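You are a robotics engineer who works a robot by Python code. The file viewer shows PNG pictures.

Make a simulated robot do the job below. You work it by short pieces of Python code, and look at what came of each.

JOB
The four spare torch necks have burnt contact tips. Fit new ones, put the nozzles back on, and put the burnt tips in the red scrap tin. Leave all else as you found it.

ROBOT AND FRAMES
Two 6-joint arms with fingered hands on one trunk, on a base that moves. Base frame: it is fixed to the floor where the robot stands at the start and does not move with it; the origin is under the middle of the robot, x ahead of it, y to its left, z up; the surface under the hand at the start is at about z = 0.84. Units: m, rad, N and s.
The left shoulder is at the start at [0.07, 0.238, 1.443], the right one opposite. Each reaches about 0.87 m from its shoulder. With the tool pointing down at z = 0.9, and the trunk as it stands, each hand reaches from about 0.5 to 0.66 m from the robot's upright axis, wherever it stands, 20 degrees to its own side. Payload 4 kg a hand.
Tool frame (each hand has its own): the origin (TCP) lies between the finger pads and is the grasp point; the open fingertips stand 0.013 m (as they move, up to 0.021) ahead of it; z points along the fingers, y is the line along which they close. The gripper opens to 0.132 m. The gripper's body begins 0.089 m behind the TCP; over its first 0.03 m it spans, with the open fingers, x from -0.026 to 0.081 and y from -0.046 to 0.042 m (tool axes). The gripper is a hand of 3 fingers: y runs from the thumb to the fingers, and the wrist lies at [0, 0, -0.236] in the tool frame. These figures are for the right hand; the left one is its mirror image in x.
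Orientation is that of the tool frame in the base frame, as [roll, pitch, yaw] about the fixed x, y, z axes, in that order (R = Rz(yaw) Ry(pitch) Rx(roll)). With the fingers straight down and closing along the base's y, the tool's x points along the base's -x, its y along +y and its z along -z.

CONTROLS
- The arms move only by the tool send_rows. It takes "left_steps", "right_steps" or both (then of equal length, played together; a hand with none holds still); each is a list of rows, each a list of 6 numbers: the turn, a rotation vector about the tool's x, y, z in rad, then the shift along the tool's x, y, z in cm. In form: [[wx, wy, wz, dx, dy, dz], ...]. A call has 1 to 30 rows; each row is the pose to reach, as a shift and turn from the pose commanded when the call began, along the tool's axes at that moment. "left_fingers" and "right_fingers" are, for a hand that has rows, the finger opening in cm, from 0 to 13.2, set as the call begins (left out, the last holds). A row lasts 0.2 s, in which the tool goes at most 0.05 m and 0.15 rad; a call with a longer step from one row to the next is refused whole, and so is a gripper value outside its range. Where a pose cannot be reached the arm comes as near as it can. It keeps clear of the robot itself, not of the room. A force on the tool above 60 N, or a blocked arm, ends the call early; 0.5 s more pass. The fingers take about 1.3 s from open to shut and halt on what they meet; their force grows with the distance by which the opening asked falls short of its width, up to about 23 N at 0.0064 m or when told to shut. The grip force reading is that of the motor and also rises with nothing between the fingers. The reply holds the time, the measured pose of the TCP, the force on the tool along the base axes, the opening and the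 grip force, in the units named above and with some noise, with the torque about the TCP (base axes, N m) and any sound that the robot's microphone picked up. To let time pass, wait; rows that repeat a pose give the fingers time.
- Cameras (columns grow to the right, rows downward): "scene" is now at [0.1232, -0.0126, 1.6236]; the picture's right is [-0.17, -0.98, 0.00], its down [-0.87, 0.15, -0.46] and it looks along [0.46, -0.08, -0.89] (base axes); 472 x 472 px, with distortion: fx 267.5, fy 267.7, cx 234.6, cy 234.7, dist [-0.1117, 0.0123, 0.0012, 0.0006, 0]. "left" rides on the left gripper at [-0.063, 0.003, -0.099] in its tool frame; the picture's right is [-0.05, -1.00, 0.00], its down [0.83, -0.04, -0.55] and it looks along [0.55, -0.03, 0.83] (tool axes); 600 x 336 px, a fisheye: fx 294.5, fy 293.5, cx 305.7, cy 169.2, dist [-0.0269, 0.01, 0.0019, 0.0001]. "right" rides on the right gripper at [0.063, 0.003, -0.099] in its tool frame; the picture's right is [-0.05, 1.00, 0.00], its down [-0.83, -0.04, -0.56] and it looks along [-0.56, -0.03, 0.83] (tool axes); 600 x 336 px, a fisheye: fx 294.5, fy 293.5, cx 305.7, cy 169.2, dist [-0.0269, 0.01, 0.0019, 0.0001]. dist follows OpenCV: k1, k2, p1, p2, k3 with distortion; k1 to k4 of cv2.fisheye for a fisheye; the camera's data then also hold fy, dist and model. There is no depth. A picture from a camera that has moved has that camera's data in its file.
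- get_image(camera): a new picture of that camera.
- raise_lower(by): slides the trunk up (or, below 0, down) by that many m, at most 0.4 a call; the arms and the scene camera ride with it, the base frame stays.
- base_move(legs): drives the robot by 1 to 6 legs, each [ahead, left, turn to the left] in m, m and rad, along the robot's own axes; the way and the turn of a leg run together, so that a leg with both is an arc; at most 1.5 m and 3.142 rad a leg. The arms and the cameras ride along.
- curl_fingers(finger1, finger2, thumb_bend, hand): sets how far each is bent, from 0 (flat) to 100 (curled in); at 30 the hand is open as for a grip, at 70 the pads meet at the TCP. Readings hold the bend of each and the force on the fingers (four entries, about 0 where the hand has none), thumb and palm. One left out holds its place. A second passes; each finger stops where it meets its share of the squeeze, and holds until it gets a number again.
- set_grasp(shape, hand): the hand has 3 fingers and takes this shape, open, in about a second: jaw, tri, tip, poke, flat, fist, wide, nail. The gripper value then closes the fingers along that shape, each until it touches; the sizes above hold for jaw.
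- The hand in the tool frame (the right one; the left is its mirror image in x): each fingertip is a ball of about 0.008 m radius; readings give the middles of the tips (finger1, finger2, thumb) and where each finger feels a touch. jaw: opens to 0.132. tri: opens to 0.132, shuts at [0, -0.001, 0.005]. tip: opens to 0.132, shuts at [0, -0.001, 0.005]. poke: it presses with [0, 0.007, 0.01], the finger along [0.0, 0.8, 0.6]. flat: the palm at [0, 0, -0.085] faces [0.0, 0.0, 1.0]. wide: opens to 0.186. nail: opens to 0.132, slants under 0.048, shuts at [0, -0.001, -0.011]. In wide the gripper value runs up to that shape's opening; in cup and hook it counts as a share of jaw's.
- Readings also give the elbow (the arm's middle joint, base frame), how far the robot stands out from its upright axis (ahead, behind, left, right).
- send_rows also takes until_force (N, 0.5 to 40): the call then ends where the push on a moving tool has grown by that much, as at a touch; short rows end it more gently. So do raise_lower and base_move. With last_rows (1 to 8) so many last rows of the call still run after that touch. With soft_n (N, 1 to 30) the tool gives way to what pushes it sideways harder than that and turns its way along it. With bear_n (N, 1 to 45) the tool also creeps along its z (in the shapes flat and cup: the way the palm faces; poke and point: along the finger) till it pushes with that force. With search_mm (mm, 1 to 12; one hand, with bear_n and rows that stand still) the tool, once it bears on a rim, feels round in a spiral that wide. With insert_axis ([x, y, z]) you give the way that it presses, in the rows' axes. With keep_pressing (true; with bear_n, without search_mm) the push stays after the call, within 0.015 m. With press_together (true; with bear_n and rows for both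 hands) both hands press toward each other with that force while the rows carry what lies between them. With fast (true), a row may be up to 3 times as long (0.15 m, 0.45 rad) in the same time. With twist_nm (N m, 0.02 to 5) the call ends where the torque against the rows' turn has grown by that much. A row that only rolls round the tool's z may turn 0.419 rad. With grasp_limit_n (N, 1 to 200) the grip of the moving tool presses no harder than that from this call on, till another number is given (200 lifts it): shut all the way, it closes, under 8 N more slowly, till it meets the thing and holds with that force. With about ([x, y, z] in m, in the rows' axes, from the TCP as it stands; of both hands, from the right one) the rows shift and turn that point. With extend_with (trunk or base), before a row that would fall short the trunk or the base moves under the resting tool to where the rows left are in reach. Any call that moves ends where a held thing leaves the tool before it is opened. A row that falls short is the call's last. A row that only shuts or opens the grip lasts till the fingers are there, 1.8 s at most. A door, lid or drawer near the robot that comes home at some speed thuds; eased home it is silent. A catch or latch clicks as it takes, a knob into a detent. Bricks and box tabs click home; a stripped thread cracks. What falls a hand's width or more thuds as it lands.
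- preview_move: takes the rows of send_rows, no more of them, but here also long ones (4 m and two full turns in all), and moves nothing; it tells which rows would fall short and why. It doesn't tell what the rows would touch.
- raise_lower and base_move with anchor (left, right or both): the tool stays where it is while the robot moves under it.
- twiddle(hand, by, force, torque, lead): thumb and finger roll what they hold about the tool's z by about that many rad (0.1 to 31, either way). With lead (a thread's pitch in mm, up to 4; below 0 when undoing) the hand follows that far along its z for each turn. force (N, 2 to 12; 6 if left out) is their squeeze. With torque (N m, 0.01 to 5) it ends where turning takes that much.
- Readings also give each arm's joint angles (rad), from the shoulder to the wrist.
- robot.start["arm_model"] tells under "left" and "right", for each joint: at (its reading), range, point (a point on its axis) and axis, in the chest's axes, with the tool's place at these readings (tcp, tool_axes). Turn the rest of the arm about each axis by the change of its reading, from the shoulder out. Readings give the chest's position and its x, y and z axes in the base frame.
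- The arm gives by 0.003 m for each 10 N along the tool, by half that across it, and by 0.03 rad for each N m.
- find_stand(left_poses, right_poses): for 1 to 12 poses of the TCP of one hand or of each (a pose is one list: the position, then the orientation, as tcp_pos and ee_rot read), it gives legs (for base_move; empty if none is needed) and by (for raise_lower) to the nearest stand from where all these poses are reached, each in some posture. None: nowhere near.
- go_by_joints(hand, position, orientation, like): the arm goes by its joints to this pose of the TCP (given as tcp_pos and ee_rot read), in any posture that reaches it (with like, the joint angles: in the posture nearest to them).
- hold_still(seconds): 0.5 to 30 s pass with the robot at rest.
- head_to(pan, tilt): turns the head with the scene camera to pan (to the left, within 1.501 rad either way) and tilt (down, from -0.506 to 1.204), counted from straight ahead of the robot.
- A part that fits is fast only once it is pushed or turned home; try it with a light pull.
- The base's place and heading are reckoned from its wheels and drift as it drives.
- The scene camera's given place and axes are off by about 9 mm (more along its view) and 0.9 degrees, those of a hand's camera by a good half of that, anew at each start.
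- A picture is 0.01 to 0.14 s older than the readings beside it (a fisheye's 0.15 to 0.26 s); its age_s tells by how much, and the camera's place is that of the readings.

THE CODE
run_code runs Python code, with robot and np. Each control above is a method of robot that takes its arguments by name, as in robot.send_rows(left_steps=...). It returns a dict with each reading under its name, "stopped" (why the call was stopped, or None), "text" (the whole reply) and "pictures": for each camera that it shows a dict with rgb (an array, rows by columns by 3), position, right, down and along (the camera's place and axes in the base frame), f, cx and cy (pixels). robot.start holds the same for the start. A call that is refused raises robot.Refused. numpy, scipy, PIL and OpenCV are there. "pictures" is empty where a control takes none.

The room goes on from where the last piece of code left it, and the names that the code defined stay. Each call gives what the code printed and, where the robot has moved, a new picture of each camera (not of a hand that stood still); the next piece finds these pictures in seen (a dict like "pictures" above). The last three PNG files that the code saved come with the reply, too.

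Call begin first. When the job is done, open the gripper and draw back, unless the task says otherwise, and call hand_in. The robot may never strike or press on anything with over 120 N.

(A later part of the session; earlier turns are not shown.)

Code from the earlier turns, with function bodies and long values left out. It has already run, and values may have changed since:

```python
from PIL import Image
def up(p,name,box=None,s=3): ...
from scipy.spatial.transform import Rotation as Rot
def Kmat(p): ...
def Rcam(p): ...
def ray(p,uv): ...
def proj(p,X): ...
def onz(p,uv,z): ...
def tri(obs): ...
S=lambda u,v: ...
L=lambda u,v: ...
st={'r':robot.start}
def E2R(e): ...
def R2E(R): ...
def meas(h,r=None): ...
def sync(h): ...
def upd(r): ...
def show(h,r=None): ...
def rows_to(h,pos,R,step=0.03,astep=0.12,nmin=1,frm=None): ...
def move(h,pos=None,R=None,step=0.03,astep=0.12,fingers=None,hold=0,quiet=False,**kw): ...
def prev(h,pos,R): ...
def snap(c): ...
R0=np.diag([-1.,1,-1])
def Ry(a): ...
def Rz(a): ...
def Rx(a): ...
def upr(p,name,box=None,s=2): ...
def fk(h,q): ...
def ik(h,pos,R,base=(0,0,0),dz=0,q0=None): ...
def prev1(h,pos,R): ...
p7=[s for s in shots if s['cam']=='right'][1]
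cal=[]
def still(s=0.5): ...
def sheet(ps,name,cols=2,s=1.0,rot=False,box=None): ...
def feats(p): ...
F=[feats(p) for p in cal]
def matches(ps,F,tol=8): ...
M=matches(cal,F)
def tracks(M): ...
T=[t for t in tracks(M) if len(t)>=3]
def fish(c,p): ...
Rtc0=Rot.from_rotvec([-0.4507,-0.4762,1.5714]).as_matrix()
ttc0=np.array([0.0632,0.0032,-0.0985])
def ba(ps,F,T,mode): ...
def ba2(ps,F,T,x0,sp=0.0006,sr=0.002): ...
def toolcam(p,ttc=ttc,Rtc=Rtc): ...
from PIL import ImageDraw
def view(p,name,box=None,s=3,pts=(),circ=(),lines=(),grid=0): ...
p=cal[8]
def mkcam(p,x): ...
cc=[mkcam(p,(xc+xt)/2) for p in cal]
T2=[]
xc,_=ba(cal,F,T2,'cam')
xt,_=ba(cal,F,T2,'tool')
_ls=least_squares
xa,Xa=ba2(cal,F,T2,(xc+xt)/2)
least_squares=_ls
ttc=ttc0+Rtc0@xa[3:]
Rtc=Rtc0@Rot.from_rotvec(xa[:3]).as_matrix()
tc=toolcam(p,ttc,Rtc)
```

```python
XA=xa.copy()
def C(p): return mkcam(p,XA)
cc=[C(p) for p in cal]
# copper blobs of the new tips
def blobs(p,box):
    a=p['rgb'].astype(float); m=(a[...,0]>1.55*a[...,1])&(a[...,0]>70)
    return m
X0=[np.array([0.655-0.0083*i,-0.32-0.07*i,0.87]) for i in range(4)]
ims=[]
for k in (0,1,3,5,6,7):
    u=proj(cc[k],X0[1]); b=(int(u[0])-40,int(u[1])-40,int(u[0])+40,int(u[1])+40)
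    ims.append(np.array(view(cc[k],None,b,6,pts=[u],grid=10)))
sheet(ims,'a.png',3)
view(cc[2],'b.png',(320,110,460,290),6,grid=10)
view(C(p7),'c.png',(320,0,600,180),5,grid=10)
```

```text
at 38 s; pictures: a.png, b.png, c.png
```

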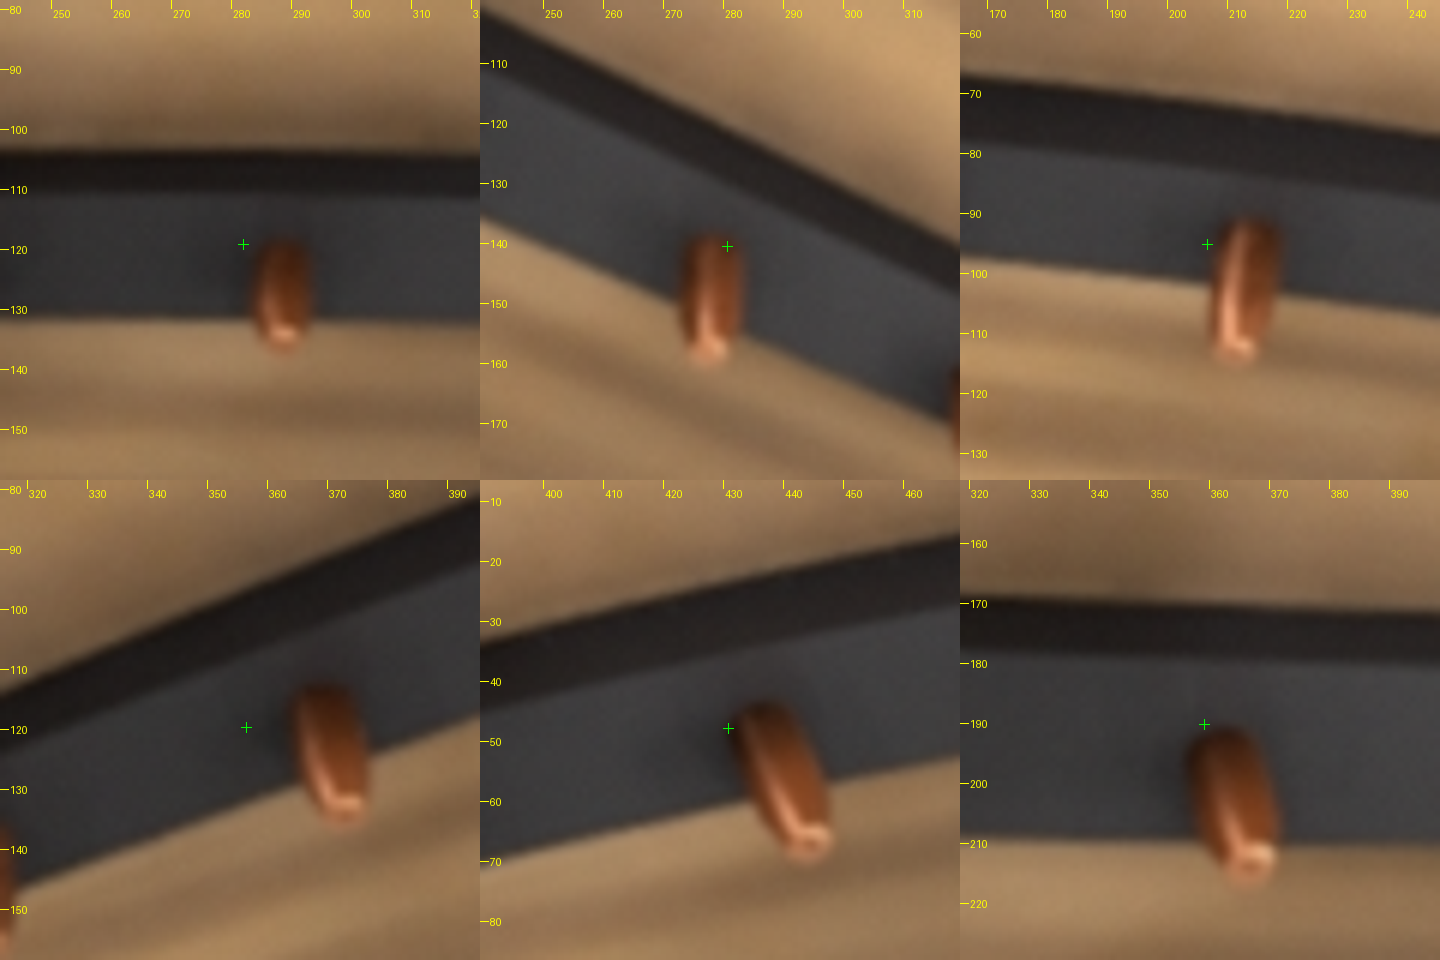

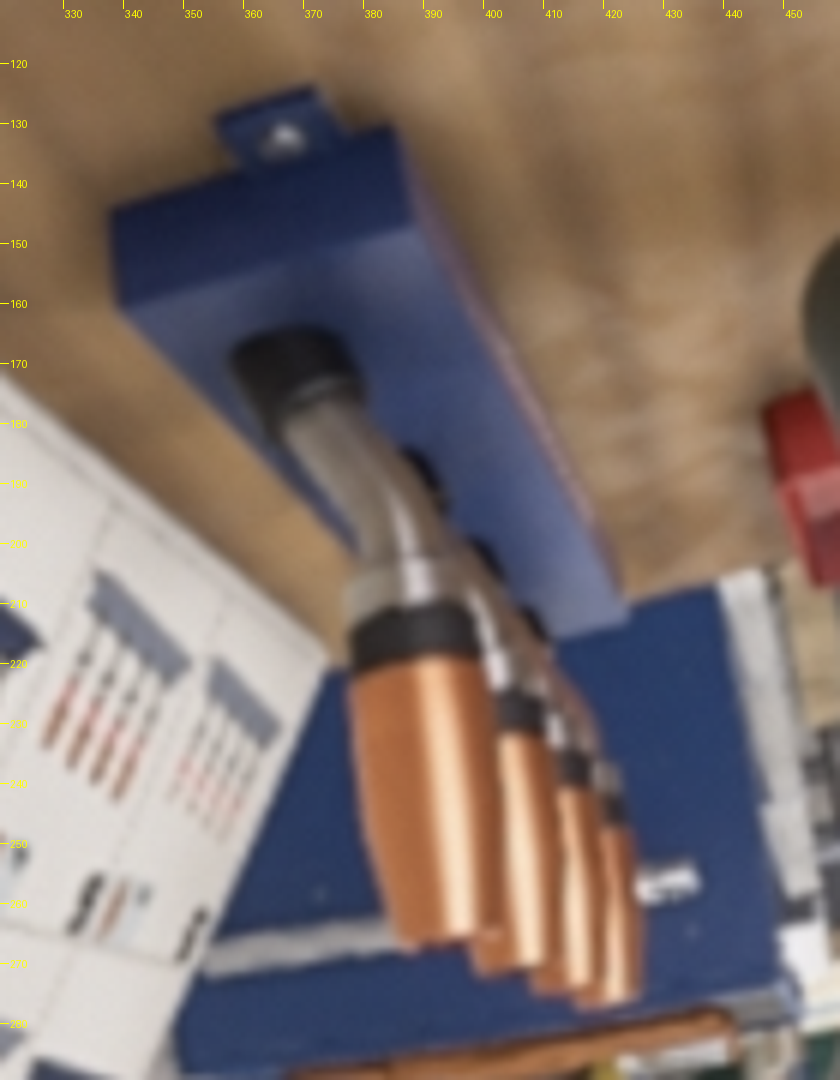

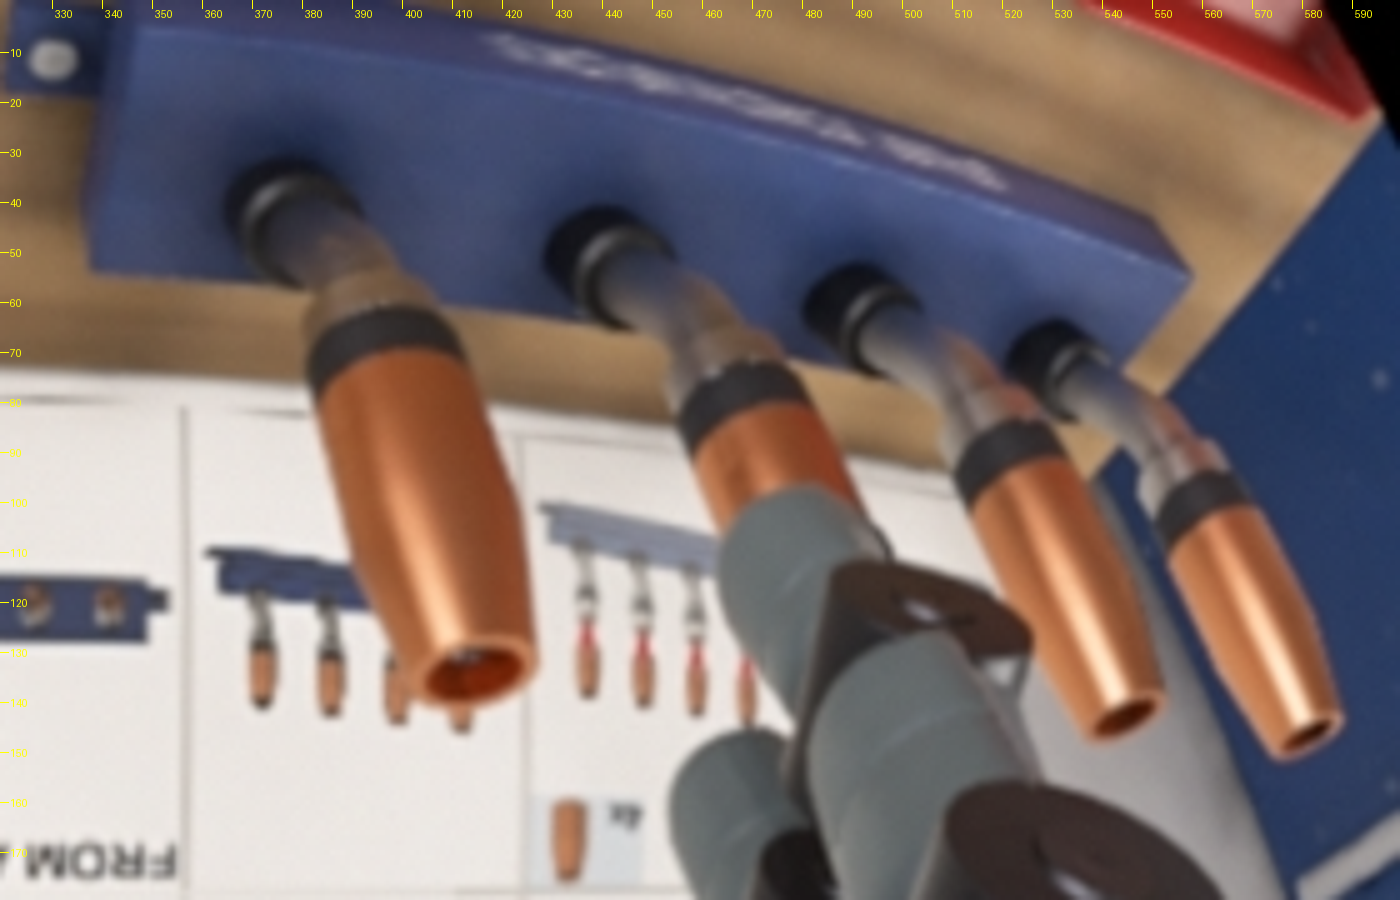

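```python
c7=C(p7)
print('mouth',tri([(cc[2],(394,266.5)),(c7,(413.5,133.7))]))
print('nozbase',tri([(cc[2],(389,222)),(c7,(398.3,77.5))]))
print('mouth4',tri([(cc[2],(421,277)),(c7,(580.5,146))]))
ks=(0,1,3,5,6,7)
print('tip top',tri([(cc[k],u) for k,u in zip(ks,[(288.3,134.7),(277.6,158),(211.3,112.7),(372.7,133.3),(444,67.5),(366.3,213)])]))
print('tip base',tri([(cc[k],u) for k,u in zip(ks,[(288.3,122),(278,142),(214,94.5),(369.3,116),(436.8,47.5),(362,195.5)])]))
print('bolt',tri([(cc[2],(367,132)),(c7,(330,11.5))]))
```

```text
mouth (array([ 0.5311, -0.133 ,  1.0078]), [[0.4, -0.8], [-0.1, 1.4]])
nozbase (array([ 0.5303, -0.1328,  0.9498]), [[0.9, -1.3], [-0.0, 2.2]])
mouth4 (array([0.5555, 0.1034, 1.0085]), [[0.3, -0.6], [-0.1, 1.1]])
tip top (array([ 0.6652, -0.384 ,  0.8789]), [[0.2, 0.6], [0.0, -0.4], [0.5, 0.2], [-0.5, 0.8], [-0.3, -1.2], [0.2, 0.2]])
tip base (array([ 0.6659, -0.384 ,  0.8544]), [[0.6, 0.2], [0.2, -0.2], [0.7, -0.2], [-0.8, 0.5], [-0.8, -0.1], [0.0, 0.5]])
bolt (array([ 0.5254, -0.1839,  0.8458]), [[-0.2, 0.3], [-0.0, -0.4]])
at 38 s; pictures: none, as the robot has not moved
```

```python
NECK=[np.array([0.5311,-0.133])+i*(np.array([0.5555,0.1034])-np.array([0.5311,-0.133]))/3 for i in range(4)]
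ud=(NECK[3]-NECK[0]); ud/=np.linalg.norm(ud)
NEW=[np.array([0.6655,-0.384])+(1-i)*0.068*ud for i in range(4)]
TIN=np.array([0.425,0.105])
def fastik(h,pos,base,dz,lean=0):
    # tool straight down
    s=1 if h=='left' else -1
    Rb=Rz(base[2]); w=Rb.T@(np.array([pos[0]-base[0],pos[1]-base[1],pos[2]+0.236-1.4425-dz]))-np.array([0.072,s*0.238,0])
    w[1]*=s
    L1,L2=0.3215,0.318
    D=np.linalg.norm(w)
    if D>=L1+L2: return None
    e=np.arccos((D*D-L1*L1-L2*L2)/(2*L1*L2))
    a=L1+L2*np.cos(e); b=L2*np.sin(e)
    if abs(w[1])>a: return None
    q2=np.arcsin(w[1]/a)
    # in the sagittal plane
    q1=np.arctan2(w[0],-w[2])-np.arctan2(b,a*np.cos(q2))
    el=np.array([L1*np.cos(q2)*np.sin(q1),L1*np.sin(q2),-L1*np.cos(q2)*np.cos(q1)])
    f=(w-el)/L2
    return q1,q2,e,np.arccos(-f[2]),D
print(fastik('left',robot.start['left_tcp_pos'],(0,0,0),0),fastik('right',robot.start['right_tcp_pos'],(0,0,0),0))
def score(h,base):
    m=[]
    for n in NECK:
        for z in (0.975,1.06):
            r=fastik(h,[*n,z],base,0.048)
            if r is None: return -1,None
            m.append(min((r[1]+0.15)*0.3,(2.0-r[3])*0.3,0.63-r[4]))
    m2=[]
    for n in NEW+[TIN]:
        best=-1
        for dz in (0.048,0,-0.05,-0.1,-0.15,-0.2,-0.25):
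            mm=1
            for z in ((0.868,0.92) if n is not TIN else (0.89,)):
                r=fastik(h,[*n,z],base,dz)
                mm=min(mm,-1 if r is None else min((r[1]+0.15)*0.3,(2.0-r[3])*0.3,0.63-r[4]))
            best=max(best,mm)
        m2.append(best)
    return min(m+m2[:4]),np.round(m+m2,3)
for h,Y,TH in (('right',np.arange(-0.3,0.051,0.025),np.arange(0,1.5,0.1)),('left',np.arange(-0.7,-0.1,0.025),np.arange(-1.5,0.1,0.1))):
    out=[(score(h,(x,y,t))[0],x,y,t) for x in np.arange(-0.1,0.101,0.025) for y in Y for t in TH]
    out.sort(reverse=True)
    for o in out[:6]: print(h,np.round(o,3),score(h,o[1:])[1])
```

```text
(np.float64(0.7444408796506096), np.float64(-0.07798167958761469), np.float64(1.1616973721889394), np.float64(1.9070799387230677), np.float64(0.5346236900849044)) (np.float64(0.13116952134857718), np.float64(0.17165446633300657), np.float64(1.743161056091576), np.float64(1.871712958511985), np.float64(0.4116022351737171))
right [ 0.062  0.025 -0.3    1.3  ] [0.212 0.269 0.148 0.106 0.125 0.063 0.068 0.07  0.074 0.072 0.062 0.075 0.075]
right [ 0.054  0.05  -0.3    1.3  ] [0.201 0.252 0.14  0.094 0.121 0.054 0.08  0.061 0.092 0.09  0.079 0.092 0.057]
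right [ 0.052  0.025 -0.25   1.2  ] [0.206 0.27  0.141 0.095 0.119 0.052 0.085 0.057 0.072 0.067 0.054 0.064 0.05 ]
right [ 0.049  0.025 -0.3    1.2  ] [0.157 0.129 0.121 0.058 0.109 0.049 0.05  0.075 0.106 0.075 0.068 0.053 0.038]
right [ 0.045  0.075 -0.3    1.3  ] [0.188 0.212 0.131 0.08  0.114 0.045 0.091 0.053 0.109 0.106 0.095 0.108 0.039]
right [ 0.045 -0.    -0.275  1.2  ] [0.186 0.191 0.136 0.082 0.111 0.057 0.055 0.074 0.087 0.054 0.045 0.057 0.06 ]
left [ 0.032  0.1   -0.325 -1.5  ] [0.212 0.263 0.158 0.203 0.097 0.137 0.032 0.067 0.118 0.126 0.126 0.151 0.134]
left [ 0.022 -0.05  -0.4   -0.5  ] [0.13  0.145 0.103 0.143 0.067 0.104 0.022 0.056 0.046 0.038 0.036 0.023 0.084]
left [ 0.018 -0.    -0.45  -0.4  ] [0.148 0.16  0.116 0.156 0.074 0.111 0.025 0.059 0.061 0.056 0.044 0.018 0.079]
left [ 0.013  0.1   -0.375 -1.4  ] [0.198 0.248 0.142 0.185 0.079 0.117 0.013 0.047 0.117 0.129 0.131 0.161 0.109]
left [ 0.012  0.1   -0.35  -1.5  ] [0.197 0.246 0.14  0.183 0.078 0.116 0.012 0.045 0.114 0.126 0.129 0.122 0.109]
left [ 0.012 -0.025 -0.425 -0.4  ] [0.134 0.117 0.106 0.146 0.068 0.105 0.022 0.056 0.054 0.046 0.037 0.012 0.083]
at 38 s; pictures: none, as the robot has not moved
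```

```python
def fastik(h,pos,base,dz,lean=0):
    s=1 if h=='left' else -1
    Rb=Rz(base[2]); w=Rb.T@(np.array([pos[0]-base[0],pos[1]-base[1],pos[2]+0.236-1.4425-dz]))-np.array([0.072,s*0.238,0])
    w[1]*=s
    L1,L2=0.3215,0.318
    D=np.linalg.norm(w)
    if D>=L1+L2: return None
    e=np.arccos((D*D-L1*L1-L2*L2)/(2*L1*L2))
    a=L1+L2*np.cos(e); b=L2*np.sin(e)
    if abs(w[1])>a: return None
    q2=np.arcsin(w[1]/a)
    q1=np.arctan2(w[0],-w[2])-np.arctan2(b,a*np.cos(q2))
    u=np.array([np.cos(q2)*np.sin(q1),np.sin(q2),-np.cos(q2)*np.cos(q1)]); v=np.array([np.cos(q1),0,np.sin(q1)])
    f=u*np.cos(e+0.1)+v*np.sin(e+0.1)
    return q1,q2,e,np.arccos(-f[2]),D
def score(h,base):
    g=lambda r:-1 if r is None else min((r[1]+0.15)*0.3,(2.0-r[3])*0.3,0.63-r[4],(1.25-r[1])*0.15)
    m=[g(fastik(h,[*n,z],base,0.048)) for n in NECK for z in (0.975,1.06)]
    m2=[max(min(g(fastik(h,[*n,z],base,dz)) for z in ((0.868,0.92) if n is not TIN else (0.89,))) for dz in (0.048,0,-0.05,-0.1,-0.15,-0.2,-0.25)) for n in NEW+[TIN]]
    return min(m+m2[:4]),np.round(m+m2,3)
for h,Y,TH in (('right',np.arange(-0.4,0.051,0.025),np.arange(0,1.5,0.1)),('left',np.arange(-0.7,-0.1,0.025),np.arange(-1.5,0.1,0.1))):
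    out=[(score(h,(x,y,t))[0],x,y,t) for x in np.arange(-0.1,0.151,0.025) for y in Y for t in TH]
    out.sort(reverse=True)
    for o in out[:8]: print(h,np.round(o,3),score(h,o[1:])[1])
```

```text
right [ 0.017 -0.025 -0.275  1.1  ] [0.093 0.066 0.096 0.032 0.079 0.032 0.022 0.057 0.035 0.031 0.021 0.017 0.039]
right [ 0.017 -0.025 -0.3    1.2  ] [0.077 0.04  0.107 0.052 0.081 0.04  0.024 0.058 0.035 0.022 0.017 0.019 0.068]
right [ 0.016 -0.    -0.225  1.1  ] [0.074 0.024 0.104 0.05  0.09  0.02  0.07  0.033 0.031 0.019 0.016 0.016 0.039]
right [ 0.015 -0.    -0.275  1.1  ] [0.099 0.071 0.089 0.023 0.094 0.023 0.036 0.054 0.043 0.026 0.016 0.015 0.027]
right [ 0.015 -0.    -0.25   1.1  ] [0.087 0.05  0.095 0.033 0.091 0.02  0.053 0.042 0.036 0.022 0.015 0.018 0.033]
right [ 0.014 -0.    -0.3    1.1  ] [0.103 0.05  0.087 0.018 0.077 0.029 0.018 0.052 0.049 0.031 0.018 0.014 0.023]
right [ 0.014 -0.    -0.225  1.   ] [0.103 0.068 0.083 0.015 0.087 0.014 0.051 0.042 0.048 0.032 0.021 0.02  0.01 ]
right [ 0.013 -0.025 -0.25   1.   ] [0.104 0.05  0.088 0.018 0.076 0.028 0.02  0.054 0.038 0.032 0.026 0.013 0.017]
left [ 0.011 -0.025 -0.425 -0.4  ] [0.083 0.057 0.06  0.027 0.047 0.011 0.022 0.012 0.035 0.029 0.032 0.012 0.044]
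left [ 0.009  0.15  -0.325 -1.5  ] [0.086 0.04  0.105 0.081 0.114 0.106 0.048 0.084 0.009 0.01  0.026 0.049 0.098]
left [ 0.008  0.15  -0.35  -1.5  ] [0.094 0.058 0.111 0.092 0.095 0.113 0.027 0.062 0.014 0.008 0.019 0.041 0.095]
left [ 0.008  0.15  -0.375 -1.4  ] [0.078 0.03  0.096 0.071 0.095 0.096 0.028 0.063 0.008 0.011 0.029 0.054 0.114]
left [ 0.008 -0.025 -0.45  -0.4  ] [0.074 0.045 0.054 0.018 0.044 0.008 0.008 0.013 0.038 0.034 0.034 0.021 0.038]
left [ 0.007  0.15  -0.4   -1.4  ] [0.085 0.048 0.102 0.081 0.075 0.102 0.007 0.04  0.012 0.008 0.022 0.045 0.09 ]
left [ 0.006  0.15  -0.3   -1.5  ] [0.078 0.015 0.098 0.069 0.114 0.098 0.069 0.106 0.006 0.013 0.033 0.058 0.102]
left [ 0.006  0.15  -0.375 -1.5  ] [0.101 0.072 0.116 0.1   0.074 0.112 0.006 0.039 0.02  0.009 0.014 0.033 0.09 ]
at 38 s; pictures: none, as the robot has not moved
```

```python
def score(h,base,ns,ts):
    g=lambda r:-1 if r is None else min((r[1]+0.15)*0.3,(2.0-r[3])*0.3,0.63-r[4],(1.25-r[1])*0.15)
    m=[g(fastik(h,[*NECK[n],z],base,0.048)) for n in ns for z in (0.975,1.06)]
    m2=[max(min(g(fastik(h,[*n,z],base,dz)) for z in ((0.868,0.92) if n is not TIN else (0.89,))) for dz in (0.048,0,-0.05,-0.1,-0.15,-0.2)) for n in [NEW[t] for t in ts]+[TIN]]
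    return min(m+m2[:-1]+[m2[-1]+0.06]),np.round(m+m2,3)
for ns,ts in (((0,1),(2,3)),((2,3),(0,1)),((0,1,2,3),(0,1)),((0,1,2,3),())):
    out=[(score('right',(x,y,t),ns,ts)[0],x,y,t) for x in np.arange(-0.1,0.101,0.025) for y in np.arange(-0.3,0.026,0.025) for t in np.arange(0,1.05,0.1)]
    out.sort(reverse=True)
    for o in out[:5]: print(ns,ts,np.round(o,3),score('right',o[1:],ns,ts)[1])
```

```text
(0, 1) (2, 3) [ 0.026 -0.075 -0.3    0.8  ] [ 0.077  0.027  0.028  0.059  0.041  0.031 -0.034]
(0, 1) (2, 3) [ 0.023 -0.1   -0.225  0.7  ] [ 0.074  0.03   0.032  0.056  0.041  0.023 -0.031]
(0, 1) (2, 3) [ 0.022 -0.075 -0.275  0.8  ] [ 0.09   0.022  0.043  0.048  0.038  0.026 -0.026]
(0, 1) (2, 3) [ 0.021 -0.1   -0.175  0.6  ] [ 0.075  0.028  0.036  0.053  0.036  0.025 -0.039]
(0, 1) (2, 3) [ 0.02  -0.075 -0.25   0.8  ] [ 0.093  0.02   0.056  0.038  0.035  0.021 -0.016]
(2, 3) (0, 1) [ 0.026 -0.075 -0.05   0.6  ] [ 0.069  0.03   0.026  0.04   0.041  0.032 -0.005]
(2, 3) (0, 1) [ 0.025 -0.05  -0.175  0.9  ] [0.085 0.025 0.034 0.055 0.031 0.028 0.022]
(2, 3) (0, 1) [ 0.025 -0.075 -0.025  0.6  ] [0.079 0.025 0.039 0.05  0.043 0.028 0.006]
(2, 3) (0, 1) [ 0.023 -0.05  -0.15   0.8  ] [0.079 0.025 0.029 0.057 0.045 0.023 0.002]
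(2, 3) (0, 1) [ 0.023 -0.05  -0.125  0.7  ] [ 0.065  0.027  0.023  0.032  0.051  0.034 -0.017]
(0, 1, 2, 3) (0, 1) [ 0.024 -0.05  -0.175  0.9  ] [0.099 0.069 0.092 0.024 0.085 0.025 0.034 0.055 0.031 0.028 0.022]
(0, 1, 2, 3) (0, 1) [ 0.023 -0.025 -0.225  1.   ] [0.098 0.072 0.09  0.023 0.091 0.023 0.037 0.053 0.03  0.029 0.023]
(0, 1, 2, 3) (0, 1) [ 0.022 -0.05  -0.15   0.9  ] [0.087 0.057 0.096 0.033 0.095 0.022 0.049 0.044 0.029 0.022 0.03 ]
(0, 1, 2, 3) (0, 1) [ 0.022 -0.075 -0.075  0.7  ] [0.106 0.054 0.093 0.023 0.078 0.027 0.034 0.054 0.034 0.022 0.013]
(0, 1, 2, 3) (0, 1) [ 0.022 -0.075 -0.025  0.6  ] [0.107 0.047 0.092 0.022 0.079 0.025 0.039 0.05  0.043 0.028 0.006]
(0, 1, 2, 3) () [ 0.037 -0.1   -0.05   0.8  ] [0.071 0.039 0.102 0.06  0.086 0.037 0.048 0.048 0.067]
(0, 1, 2, 3) () [ 0.036 -0.1   -0.075  0.8  ] [0.081 0.054 0.109 0.048 0.077 0.037 0.036 0.055 0.055]
(0, 1, 2, 3) () [ 0.035 -0.1    0.025  0.7  ] [0.068 0.035 0.098 0.066 0.092 0.038 0.061 0.04  0.075]
(0, 1, 2, 3) () [ 0.034 -0.1    0.     0.7  ] [0.077 0.05  0.108 0.053 0.085 0.034 0.051 0.044 0.06 ]
(0, 1, 2, 3) () [ 0.034 -0.1   -0.025  0.7  ] [0.087 0.063 0.106 0.043 0.078 0.034 0.04  0.051 0.046]
at 38 s; pictures: none, as the robot has not moved
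```

```python
def ikd(pos,base,dz,yaw=-0.11):
    r=fastik('right',pos,base,dz)
    if r is None: return None
    best=None
    for q5 in (0.3,1.0,1.6):
        q,e,el=ik('right',pos,Rz(yaw)@R0,base,dz,q0=[r[0]-0.09,r[1],0,r[2]+0.19,q5,-r[3],-0.5])
        if e<1e-4: return q
for base in [(-0.05,-0.175,0.9),(-0.025,-0.24,1.05),(-0.075,-0.025,0.6)]:
    print(base)
    for n in NECK:
        print(' neck',ikd([*n,0.975],base,0.048),ikd([*n,1.06],base,0.048))
    for n in NEW+[TIN]:
        print(' tip',ikd([*n,0.868],base,-0.05),ikd([*n,0.868],base,-0.12))
```

```text
(-0.05, -0.175, 0.9)
 neck [-0.0948  0.6601  0.      1.6819  0.657  -1.5665 -0.4927] [-0.0984  0.8699  0.      1.8801  0.8711 -1.6752 -0.3247]
 neck [ 0.1459  0.4234  0.      1.5188  0.421  -1.6719 -0.5822] [ 0.1834  0.5196  0.      1.7189  0.539  -1.8847 -0.4836]
 neck [ 0.3678  0.2485  0.      1.2807  0.2325 -1.6593 -0.6315] [ 0.4026  0.2927  0.      1.4933  0.2844 -1.9018 -0.5843]
 neck [ 0.6174  0.1226  0.      0.9198  0.1    -1.5435 -0.635 ] [ 0.6213  0.1404  0.      1.1809  0.1173 -1.8079 -0.6155]
 tip [-0.1138  1.0185  0.      1.0973  1.1165 -1.2277 -0.9859] [-0.3584  1.3082  0.      1.3029  1.4149 -1.159  -0.8436]
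 tip [-0.3339  1.1468  0.      1.0681  1.3605 -1.0789 -1.0826] None
 tip [-0.5167  1.2251  0.      0.9761  1.6089 -0.9613 -1.2593] None
 tip [-0.571   1.2209  0.      0.8     1.7798 -0.9431 -1.5029] None
 tip [ 0.3081 -0.0917  0.      1.372  -0.0876 -1.6836 -0.5426] [ 0.3363 -0.1062  0.      1.5543 -0.1054 -1.8934 -0.5589]
(-0.025, -0.24, 1.05)
 neck [-0.1936  0.725   0.      1.7567  0.7103 -1.52   -0.2878] [-0.226   1.0003  0.      1.9557  0.9629 -1.5631 -0.0893]
 neck [ 0.0809  0.4799  0.      1.5746  0.4802 -1.6577 -0.409 ] [ 0.1139  0.5982  0.      1.7734  0.622  -1.8536 -0.2924]
 neck [ 0.3272  0.3063  0.      1.3191  0.2907 -1.66   -0.4862] [ 0.3622  0.3629  0.      1.5289  0.3579 -1.8964 -0.4264]
 neck [ 0.5968  0.1837  0.      0.941   0.1517 -1.5486 -0.5186] [ 0.602   0.2108  0.      1.198   0.1783 -1.8095 -0.4893]
 tip [-0.5338  1.2326  0.      1.307   1.3958 -0.9721 -0.7134] None
 tip None None
 tip None None
 tip None None
 tip [ 0.3357 -0.0404  0.      1.3372 -0.0381 -1.6757 -0.4014] [ 0.3623 -0.0466  0.      1.5215 -0.0456 -1.8866 -0.4083]
(-0.075, -0.025, 0.6)
 neck [ 0.0785  0.5646  0.      1.523   0.5633 -1.6115 -0.8864] [ 0.097   0.7037  0.      1.7229  0.7197 -1.7857 -0.7602]
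 neck [ 0.2451  0.3467  0.      1.4194  0.3379 -1.6759 -0.9123] [ 0.2839  0.4168  0.      1.6232  0.4239 -1.9052 -0.8382]
 neck [ 0.4085  0.1665  0.      1.2425  0.1534 -1.6577 -0.9145] [ 0.4429  0.195   0.      1.4584  0.1865 -1.9059 -0.8837]
 neck [ 0.5986  0.0271  0.      0.9609  0.0226 -1.5624 -0.8763] [ 0.6082  0.0311  0.      1.2141  0.0266 -1.8251 -0.8719]
 tip None [ 0.5029  0.8486  0.      0.7658  0.7193 -1.4896 -1.4345]
 tip None [ 0.5117  0.9309  0.      0.6074  0.7839 -1.4243 -1.5894]
 tip None None
 tip None None
 tip [ 0.216  -0.162   0.      1.4869 -0.1593 -1.7066 -0.8471] [ 0.2489 -0.1905  0.      1.6643 -0.1957 -1.914  -0.8795]
at 38 s; pictures: none, as the robot has not moved
```

```python
r=upd(robot.raise_lower(by=0.048)); sync('left'); sync('right'); print(r['stopped'],r['trunk travel left (down, up)'])
move('right',[0.48,-0.35,1.13],Ry(-0.45)@R0)
print(prev('left',[0.36,0.25,1.02],Ry(-0.45)@R0))
move('left',[0.50,0.24,1.12],Ry(-0.35)@R0)
move('left',[0.35,0.25,1.02],Ry(-0.45)@R0,fingers=2)
print(st['r']['stands out'],st['r']['left_elbow'],st['r']['left_joint angles'])
```

```text
None [-0.936, 0.004]
t=40.9 right pos [ 0.4789 -0.3495  1.1309] rot [3.137 0.45  3.133] F [0.4, 0.6, -0.4] T [0.01, -0.02, 0.01] w 0.1318 gf 0.0 ff [0.1, 0.0, 0.0, 0.0, 0.0, 0.0] stop None
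every row is in reach
left fingertips at the last pose, as now bent (base frame): [[0.372, 0.325, 1.021], [0.35, 0.325, 1.011], [0.361, 0.176, 1.017]]
t=42.2 left pos [0.4975 0.2402 1.1188] rot [-3.141  0.354 -3.14 ] F [0.9, 0.2, -0.3] T [0.01, 0.02, -0.01] w 0.1322 gf 0.0 ff [0.0, 0.0, 0.0, 0.0, 0.0, 0.1] stop None
t=44.0 left pos [0.3499 0.2504 1.0204] rot [-3.14   0.45  -3.141] F [-0.9, 0.2, -0.3] T [-0.04, -0.01, -0.01] w 0.0344 gf 0.1 ff [0.1, 0.0, 0.1, 0.0, 0.0, 0.0] stop None
[0.503, 0.235, 0.319, 0.522] [-0.0661, 0.2691, 1.2017] [-0.539, 0.098, 0.0, 2.311, 0.054, -1.319, 1.641]
at 44 s; pictures: scene, right, left
```

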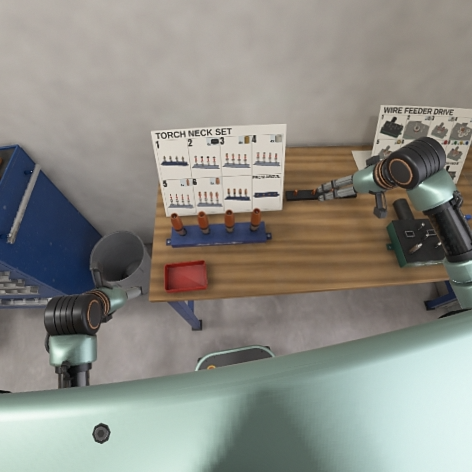

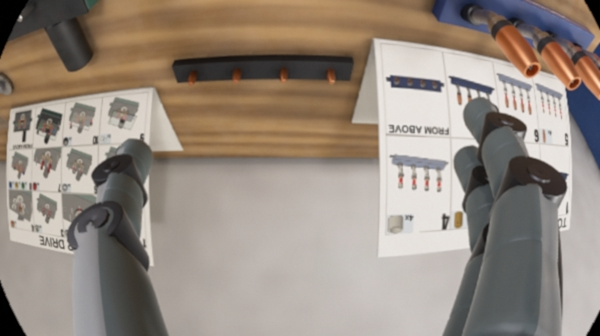

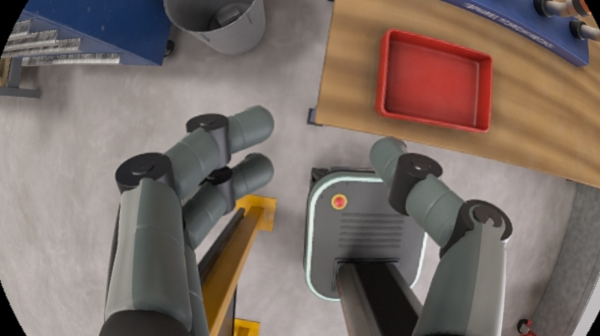

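```python
pl=seen['left']
for uv in [(575,190),(555,250),(525,325),(255,215),(310,170),(400,168),(308,290)]: print(uv,onz(pl,uv,0.0),onz(pl,uv,0.25))
upd(robot.head_to(pan=-1.5,tilt=0.9)); p=snap('scene'); up(p,'a.png',None,2)
upd(robot.head_to(pan=-0.9,tilt=1.0))
```

```text
(575, 190) [ 0.1511 -1.3998  0.    ] [ 0.1973 -1.0368  0.25  ]
(555, 250) [-0.223  -1.3165  0.    ] [-0.0946 -0.9718  0.25  ]
(525, 325) [-0.7673 -1.2738  0.    ] [-0.5192 -0.9385  0.25  ]
(255, 215) [0.0071 0.4136 0.    ] [0.085 0.378 0.25 ]
(310, 170) [0.2017 0.2005 0.    ] [0.2369 0.2118 0.25  ]
(400, 168) [ 0.2265 -0.1669  0.    ] [ 0.2562 -0.0749  0.25  ]
(308, 290) [-0.3369  0.181   0.    ] [-0.1834  0.1965  0.25  ]
at 48 s; pictures: scene, left, a.png
```

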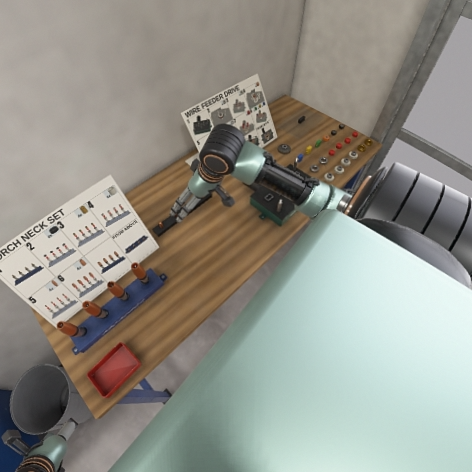

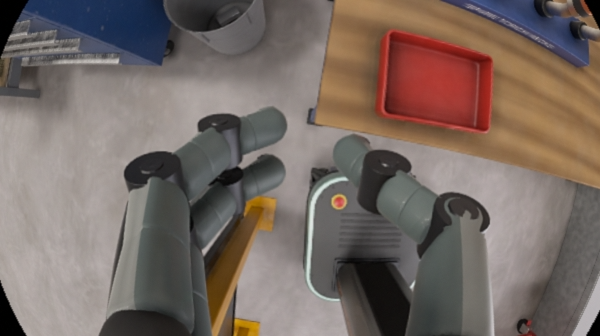

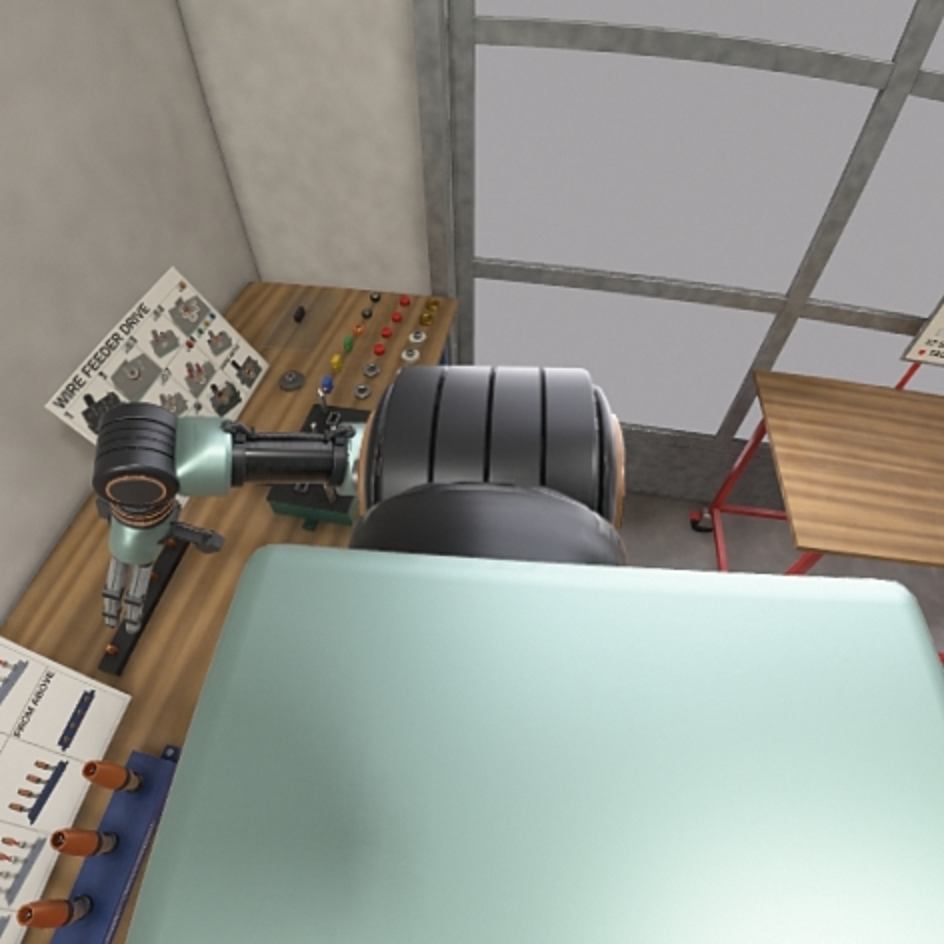

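```python
c=onz(p,L(798,548),0.8); print(c)
assert np.hypot(c[0]+0.05,c[1]+0.175)>0.5
r=upd(robot.base_move(legs=[[-0.05,-0.172,0.0],[0,0,0.9]])); sync('left'); sync('right')
print(r['stopped'],r['robot x, y, heading']); show('right'); show('left')
upd(robot.head_to(pan=-0.9,tilt=1.0))
```

```text
[-0.5527 -0.6362  0.8   ]
None [-0.0476, -0.1697, 0.926]
t=51.7 right pos [0.5182 0.0041 1.1299] rot [ 3.14   0.447 -2.217] F [-0.5, 0.4, 0.4] T [-0.02, 0.01, -0.05] w 0.1318 gf 0.0 ff [0.1, 0.1, 0.0, 0.1, 0.0, 0.1] stop None
t=51.7 left pos [-0.0394  0.2604  1.0206] rot [-3.14   0.448 -2.212] F [-1.3, 0.4, -0.1] T [-0.03, -0.02, -0.03] w 0.0194 gf 0.1 ff [0.0, 0.0, 0.1, 0.0, 0.0, 0.0] stop None
at 53 s; pictures: scene, right, left
```

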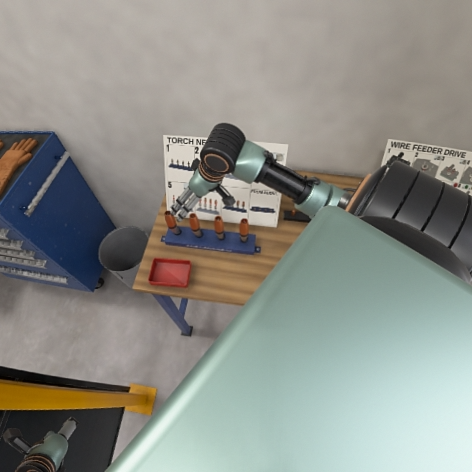

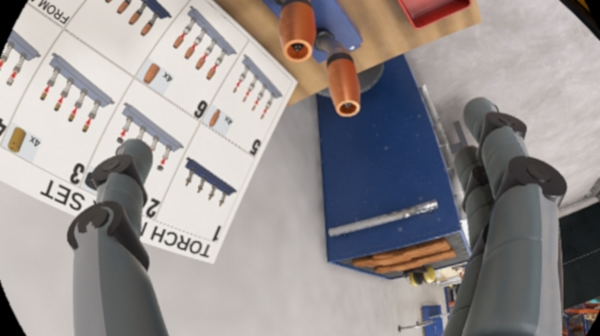

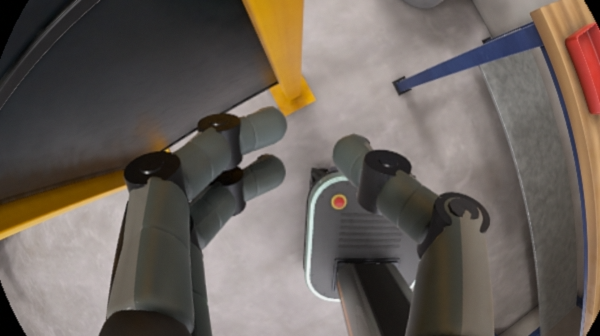

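```python
BASE=st['r']['robot x, y, heading']
def Rd(yaw): return Rz(yaw)@R0
def look(pos=None,R=None,**k):
    if pos is not None or R is not None: move('right',pos,R,quiet=True,**k)
    still(0.6); return C(snap('right'))
V={}
move('right',[0.55,0.05,1.08],Rd(0.4))
for i in (3,2,1,0): V[i,0]=look([*NECK[i],1.045],Rd(0.0))
for i in (0,1,2,3): V[i,1]=look([*NECK[i],1.045],Rd(1.3))
show('right')
ims=[]
for j in (0,1):
  for i in range(4):
    u=proj(V[i,j],[*NECK[i],1.008]); b=(int(u[0])-50,int(u[1])-40,int(u[0])+50,int(u[1])+100)
    ims.append(np.array(view(V[i,j],None,b,4,pts=[u],grid=10)))
sheet(ims,'a.png',4)
```

```text
t=54.3 right pos [0.5495 0.0472 1.08  ] rot [-3.138 -0.002 -2.748] F [-0.4, 0.8, 0.5] T [-0.01, -0.04, -0.03] w 0.1318 gf 0.0 ff [0.0, 0.0, 0.0, 0.0, 0.0, 0.1] stop None
t=70.0 right pos [0.5568 0.1026 1.046 ] rot [ 3.14  -0.001 -1.843] F [0.4, 0.5, -0.2] T [-0.02, -0.01, -0.01] w 0.1318 gf 0.0 ff [0.0, 0.0, 0.1, 0.1, 0.0, 0.0] stop None
at 70 s; pictures: scene, right, a.png
```

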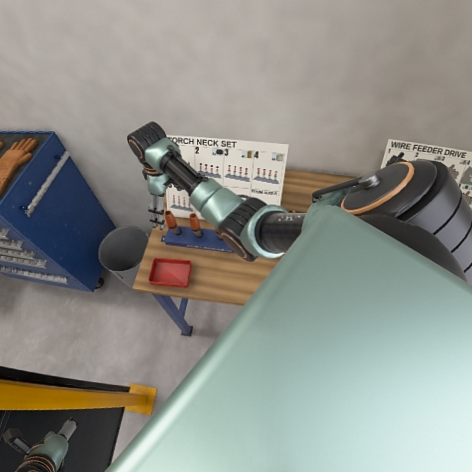

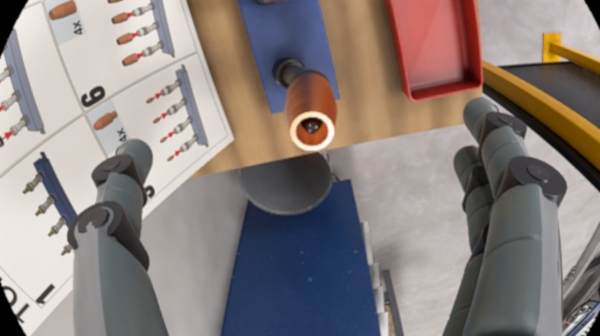

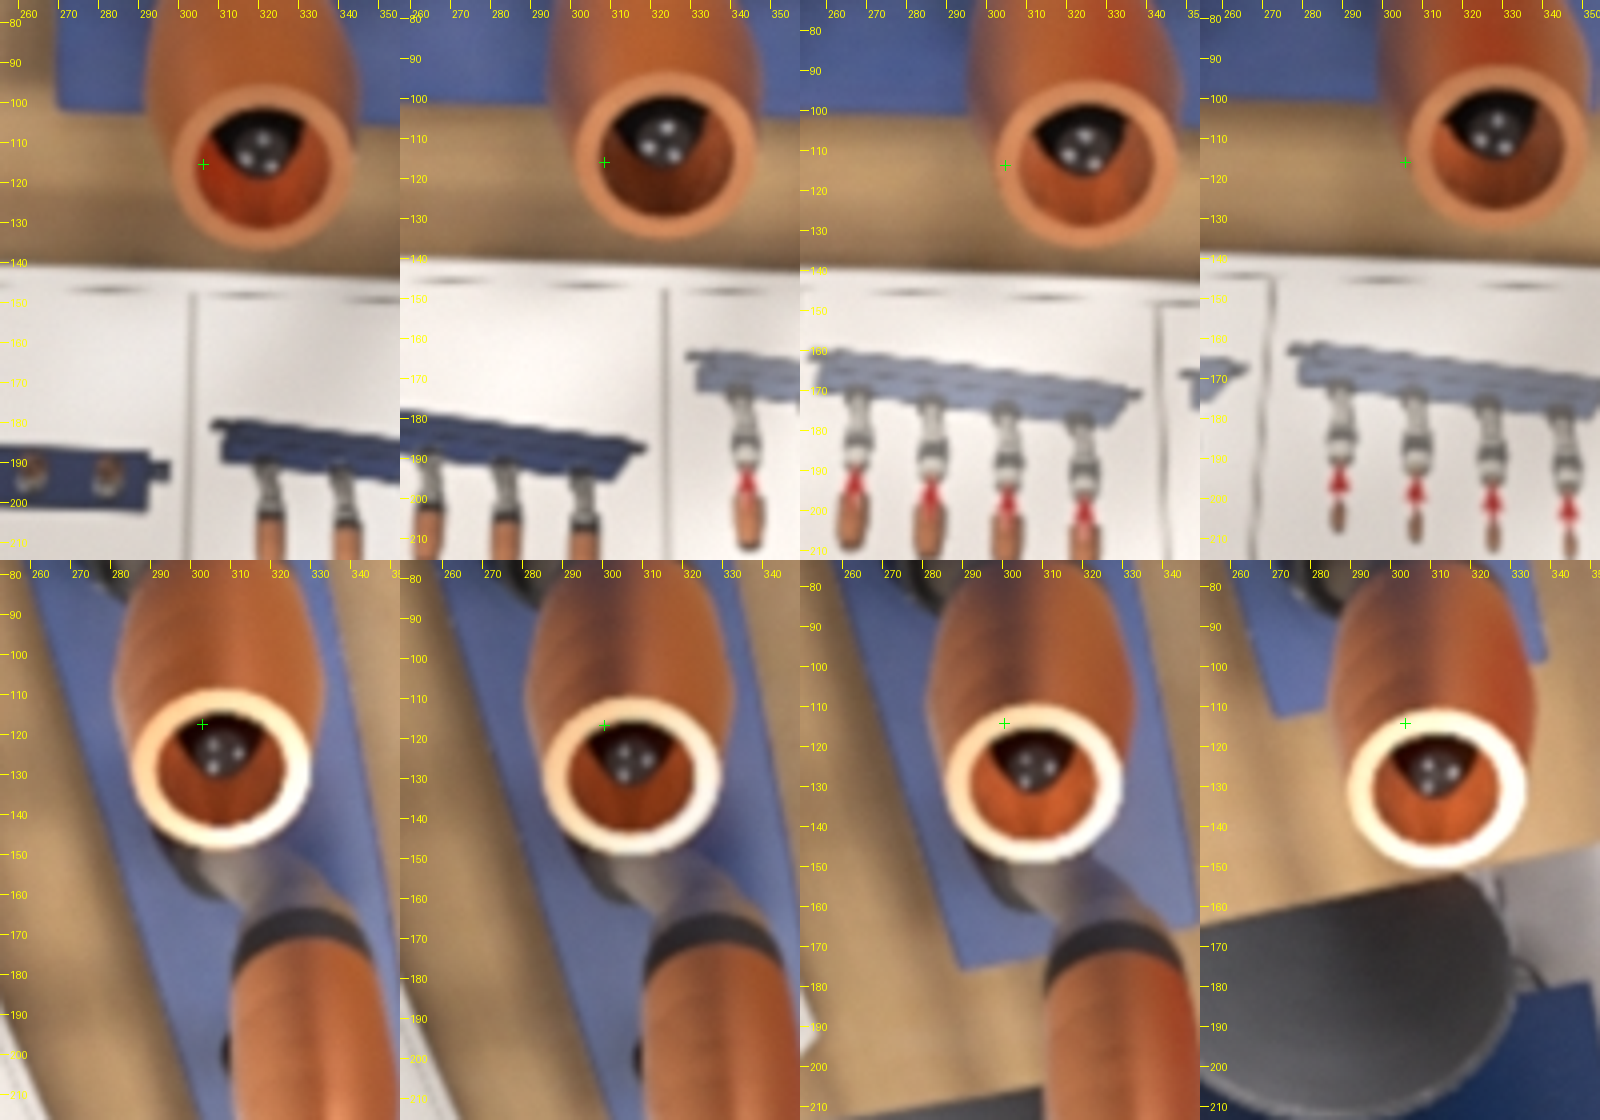

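```python
from scipy.ndimage import map_coordinates
def circ3(c,r,n=48,a=None):
    a=np.linspace(0,2*np.pi,n,endpoint=False) if a is None else a
    return np.array(c)+r*np.c_[np.cos(a),np.sin(a),0*a]
def edges(p,c,r,sign,w=3.0,a=None,chan=None):
    P1=proj(p,circ3(c,r,a=a)); P2=proj(p,circ3(c,r*1.02,a=a)); n=P2-P1; n/=np.linalg.norm(n,axis=1)[:,None]
    g=p['rgb'].astype(float)@(np.array([1,1,1])/3 if chan is None else np.array(chan,float))
    s=np.arange(-w,w+.01,0.25); out=[]
    for u,v in zip(P1,n):
        q=u+s[:,None]*v
        f=lambda d:map_coordinates(g,[q[:,1]+d*v[1],q[:,0]+d*v[0]],order=1)
        d=f(0.75)-f(-0.75); d=d*sign if sign else abs(d)
        k=np.argmax(d)
        if 0<k<len(s)-1 and d[k]>5:
            m=d>0.7*d[k]; m&=abs(s-s[k])<1.3
            out.append(u+v*np.sum(s[m]*(d[m]-0.7*d[k]))/np.sum(d[m]-0.7*d[k]))
    return np.array(out)
def fitcirc(ps,c,r,sign=1,w=3,fixz=False,fixr=False,it=3,chan=None):
    c=np.array(c,float)
    for k in range(it):
        E=[edges(p,c,r,sign,w if k==0 else 2,chan=chan) for p in ps]
        rays=[(np.array(p['position']),np.array([ray(p,u)[1] for u in e])) for p,e in zip(ps,E)]
        def f(x):
            z=c[2] if fixz else x[2]; rr=r if fixr else x[3]
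            o=[np.linalg.norm((o+d*((z-o[2])/d[:,2])[:,None])[:,:2]-x[:2],axis=1)-rr for o,d in rays]
            return np.r_[np.concatenate(o)*1000,(x[2]-c[2])*(1000 if fixz else 0),(x[3]-r)*(1000 if fixr else 0)]
        s=least_squares(f,np.r_[c,r],loss='cauchy',f_scale=0.2,x_scale=0.001)
        c,r=s.x[:3],s.x[3]
    return c,r,np.median(abs(s.fun))
cen={(0,0):(321,116.5),(1,0):(324,114),(2,0):(324.5,115.5),(3,0):(329,112.5),(0,1):(307.5,128.5),(1,1):(307,130.5),(2,1):(307.5,129.5),(3,1):(311.5,131)}
MO=[]
for i in range(4):
    X,e=tri([(V[i,j],cen[i,j]) for j in (0,1)])
    c,r_,m=fitcirc([V[i,0],V[i,1]],X,0.008); MO.append(c)
    print(X,e,c,round(r_,4),round(m,2),[fitcirc([V[i,j]],c,r_,fixz=True)[:2] for j in (0,1)])
print(np.diff(MO,axis=0))
```

```text
[ 0.5314 -0.1264  1.0079] [[-0.6, -0.8], [-0.6, 0.8]] [ 0.5309 -0.1267  1.0091] 0.0078 0.09 [(array([ 0.5316, -0.126 ,  1.0091]), np.float64(0.007963237522633173)), (array([ 0.5308, -0.1268,  1.0091]), np.float64(0.00785138690142424))]
[ 0.5382 -0.0468  1.0092] [[0.3, 0.5], [0.3, -0.4]] [ 0.5382 -0.0469  1.0096] 0.0078 0.08 [(array([ 0.5383, -0.0469,  1.0096]), np.float64(0.007848092936210006)), (array([ 0.5381, -0.047 ,  1.0096]), np.float64(0.007801084285771271))]
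[0.5473 0.0335 1.0092] [[-1.0, -1.4], [-0.9, 1.4]] [0.5479 0.0343 1.0081] 0.0081 0.1 [(array([0.5479, 0.0343, 1.0081]), np.float64(0.008074208198619908)), (array([0.5468, 0.0337, 1.0081]), np.float64(0.00787606980879843))]
[0.5554 0.1146 1.0048] [[-0.1, -0.2], [-0.1, 0.2]] [0.5554 0.1146 1.0055] 0.0081 0.13 [(array([0.5555, 0.1147, 1.0055]), np.float64(0.008132506746416973)), (array([0.5552, 0.1144, 1.0055]), np.float64(0.008006115607215229))]
[[ 0.0073  0.0798  0.0005]
 [ 0.0097  0.0812 -0.0015]
 [ 0.0075  0.0803 -0.0026]]
at 70 s; pictures: none, as the robot has not moved
```

```python
YW=-1.68
move('right',[*MO[3][:2],1.05],Rd(0.0),quiet=True)
for i in (3,2,1,0): V[i,2]=look([*MO[i][:2],1.04],Rd(YW))
show('right'); print(st['r']['right_joint angles'])
O={}
for i in range(4):
    for j in range(3):
        c,r_,m=fitcirc([V[i,j]],[*MO[i][:2],1.0075],0.008,fixz=True,w=4); O[i,j]=c
        print(i,j,c,round(r_*1000,2),round(m,2))
```

```text
t=81.3 right pos [ 0.5302 -0.1282  1.0393] rot [3.141 0.    1.461] F [0.5, -0.1, 0.1] T [0.03, -0.01, 0.02] w 0.1318 gf 0.0 ff [0.0, 0.0, 0.0, 0.1, 0.0, 0.1] stop None
[-0.154, 0.89, 0.0, 1.869, 0.874, -1.606, 1.267]
0 0 [ 0.5323 -0.1259  1.0075] 8.06 0.04
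0 1 [ 0.531  -0.126   1.0075] 7.95 0.05
0 2 [ 0.5318 -0.1254  1.0075] 8.0 0.04
1 0 [ 0.5392 -0.0468  1.0075] 7.98 0.04
1 1 [ 0.5384 -0.046   1.0075] 7.93 0.04
1 2 [ 0.5403 -0.0465  1.0075] 8.08 0.07
2 0 [0.5482 0.0344 1.0075] 8.11 0.06
2 1 [0.5468 0.034  1.0075] 7.91 0.04
2 2 [0.5483 0.032  1.0075] 8.14 0.06
3 0 [0.5547 0.1146 1.0075] 8.01 0.05
3 1 [0.5549 0.1135 1.0075] 7.89 0.04
3 2 [0.5555 0.1124 1.0075] 8.07 0.05
at 81 s; pictures: scene, right
```

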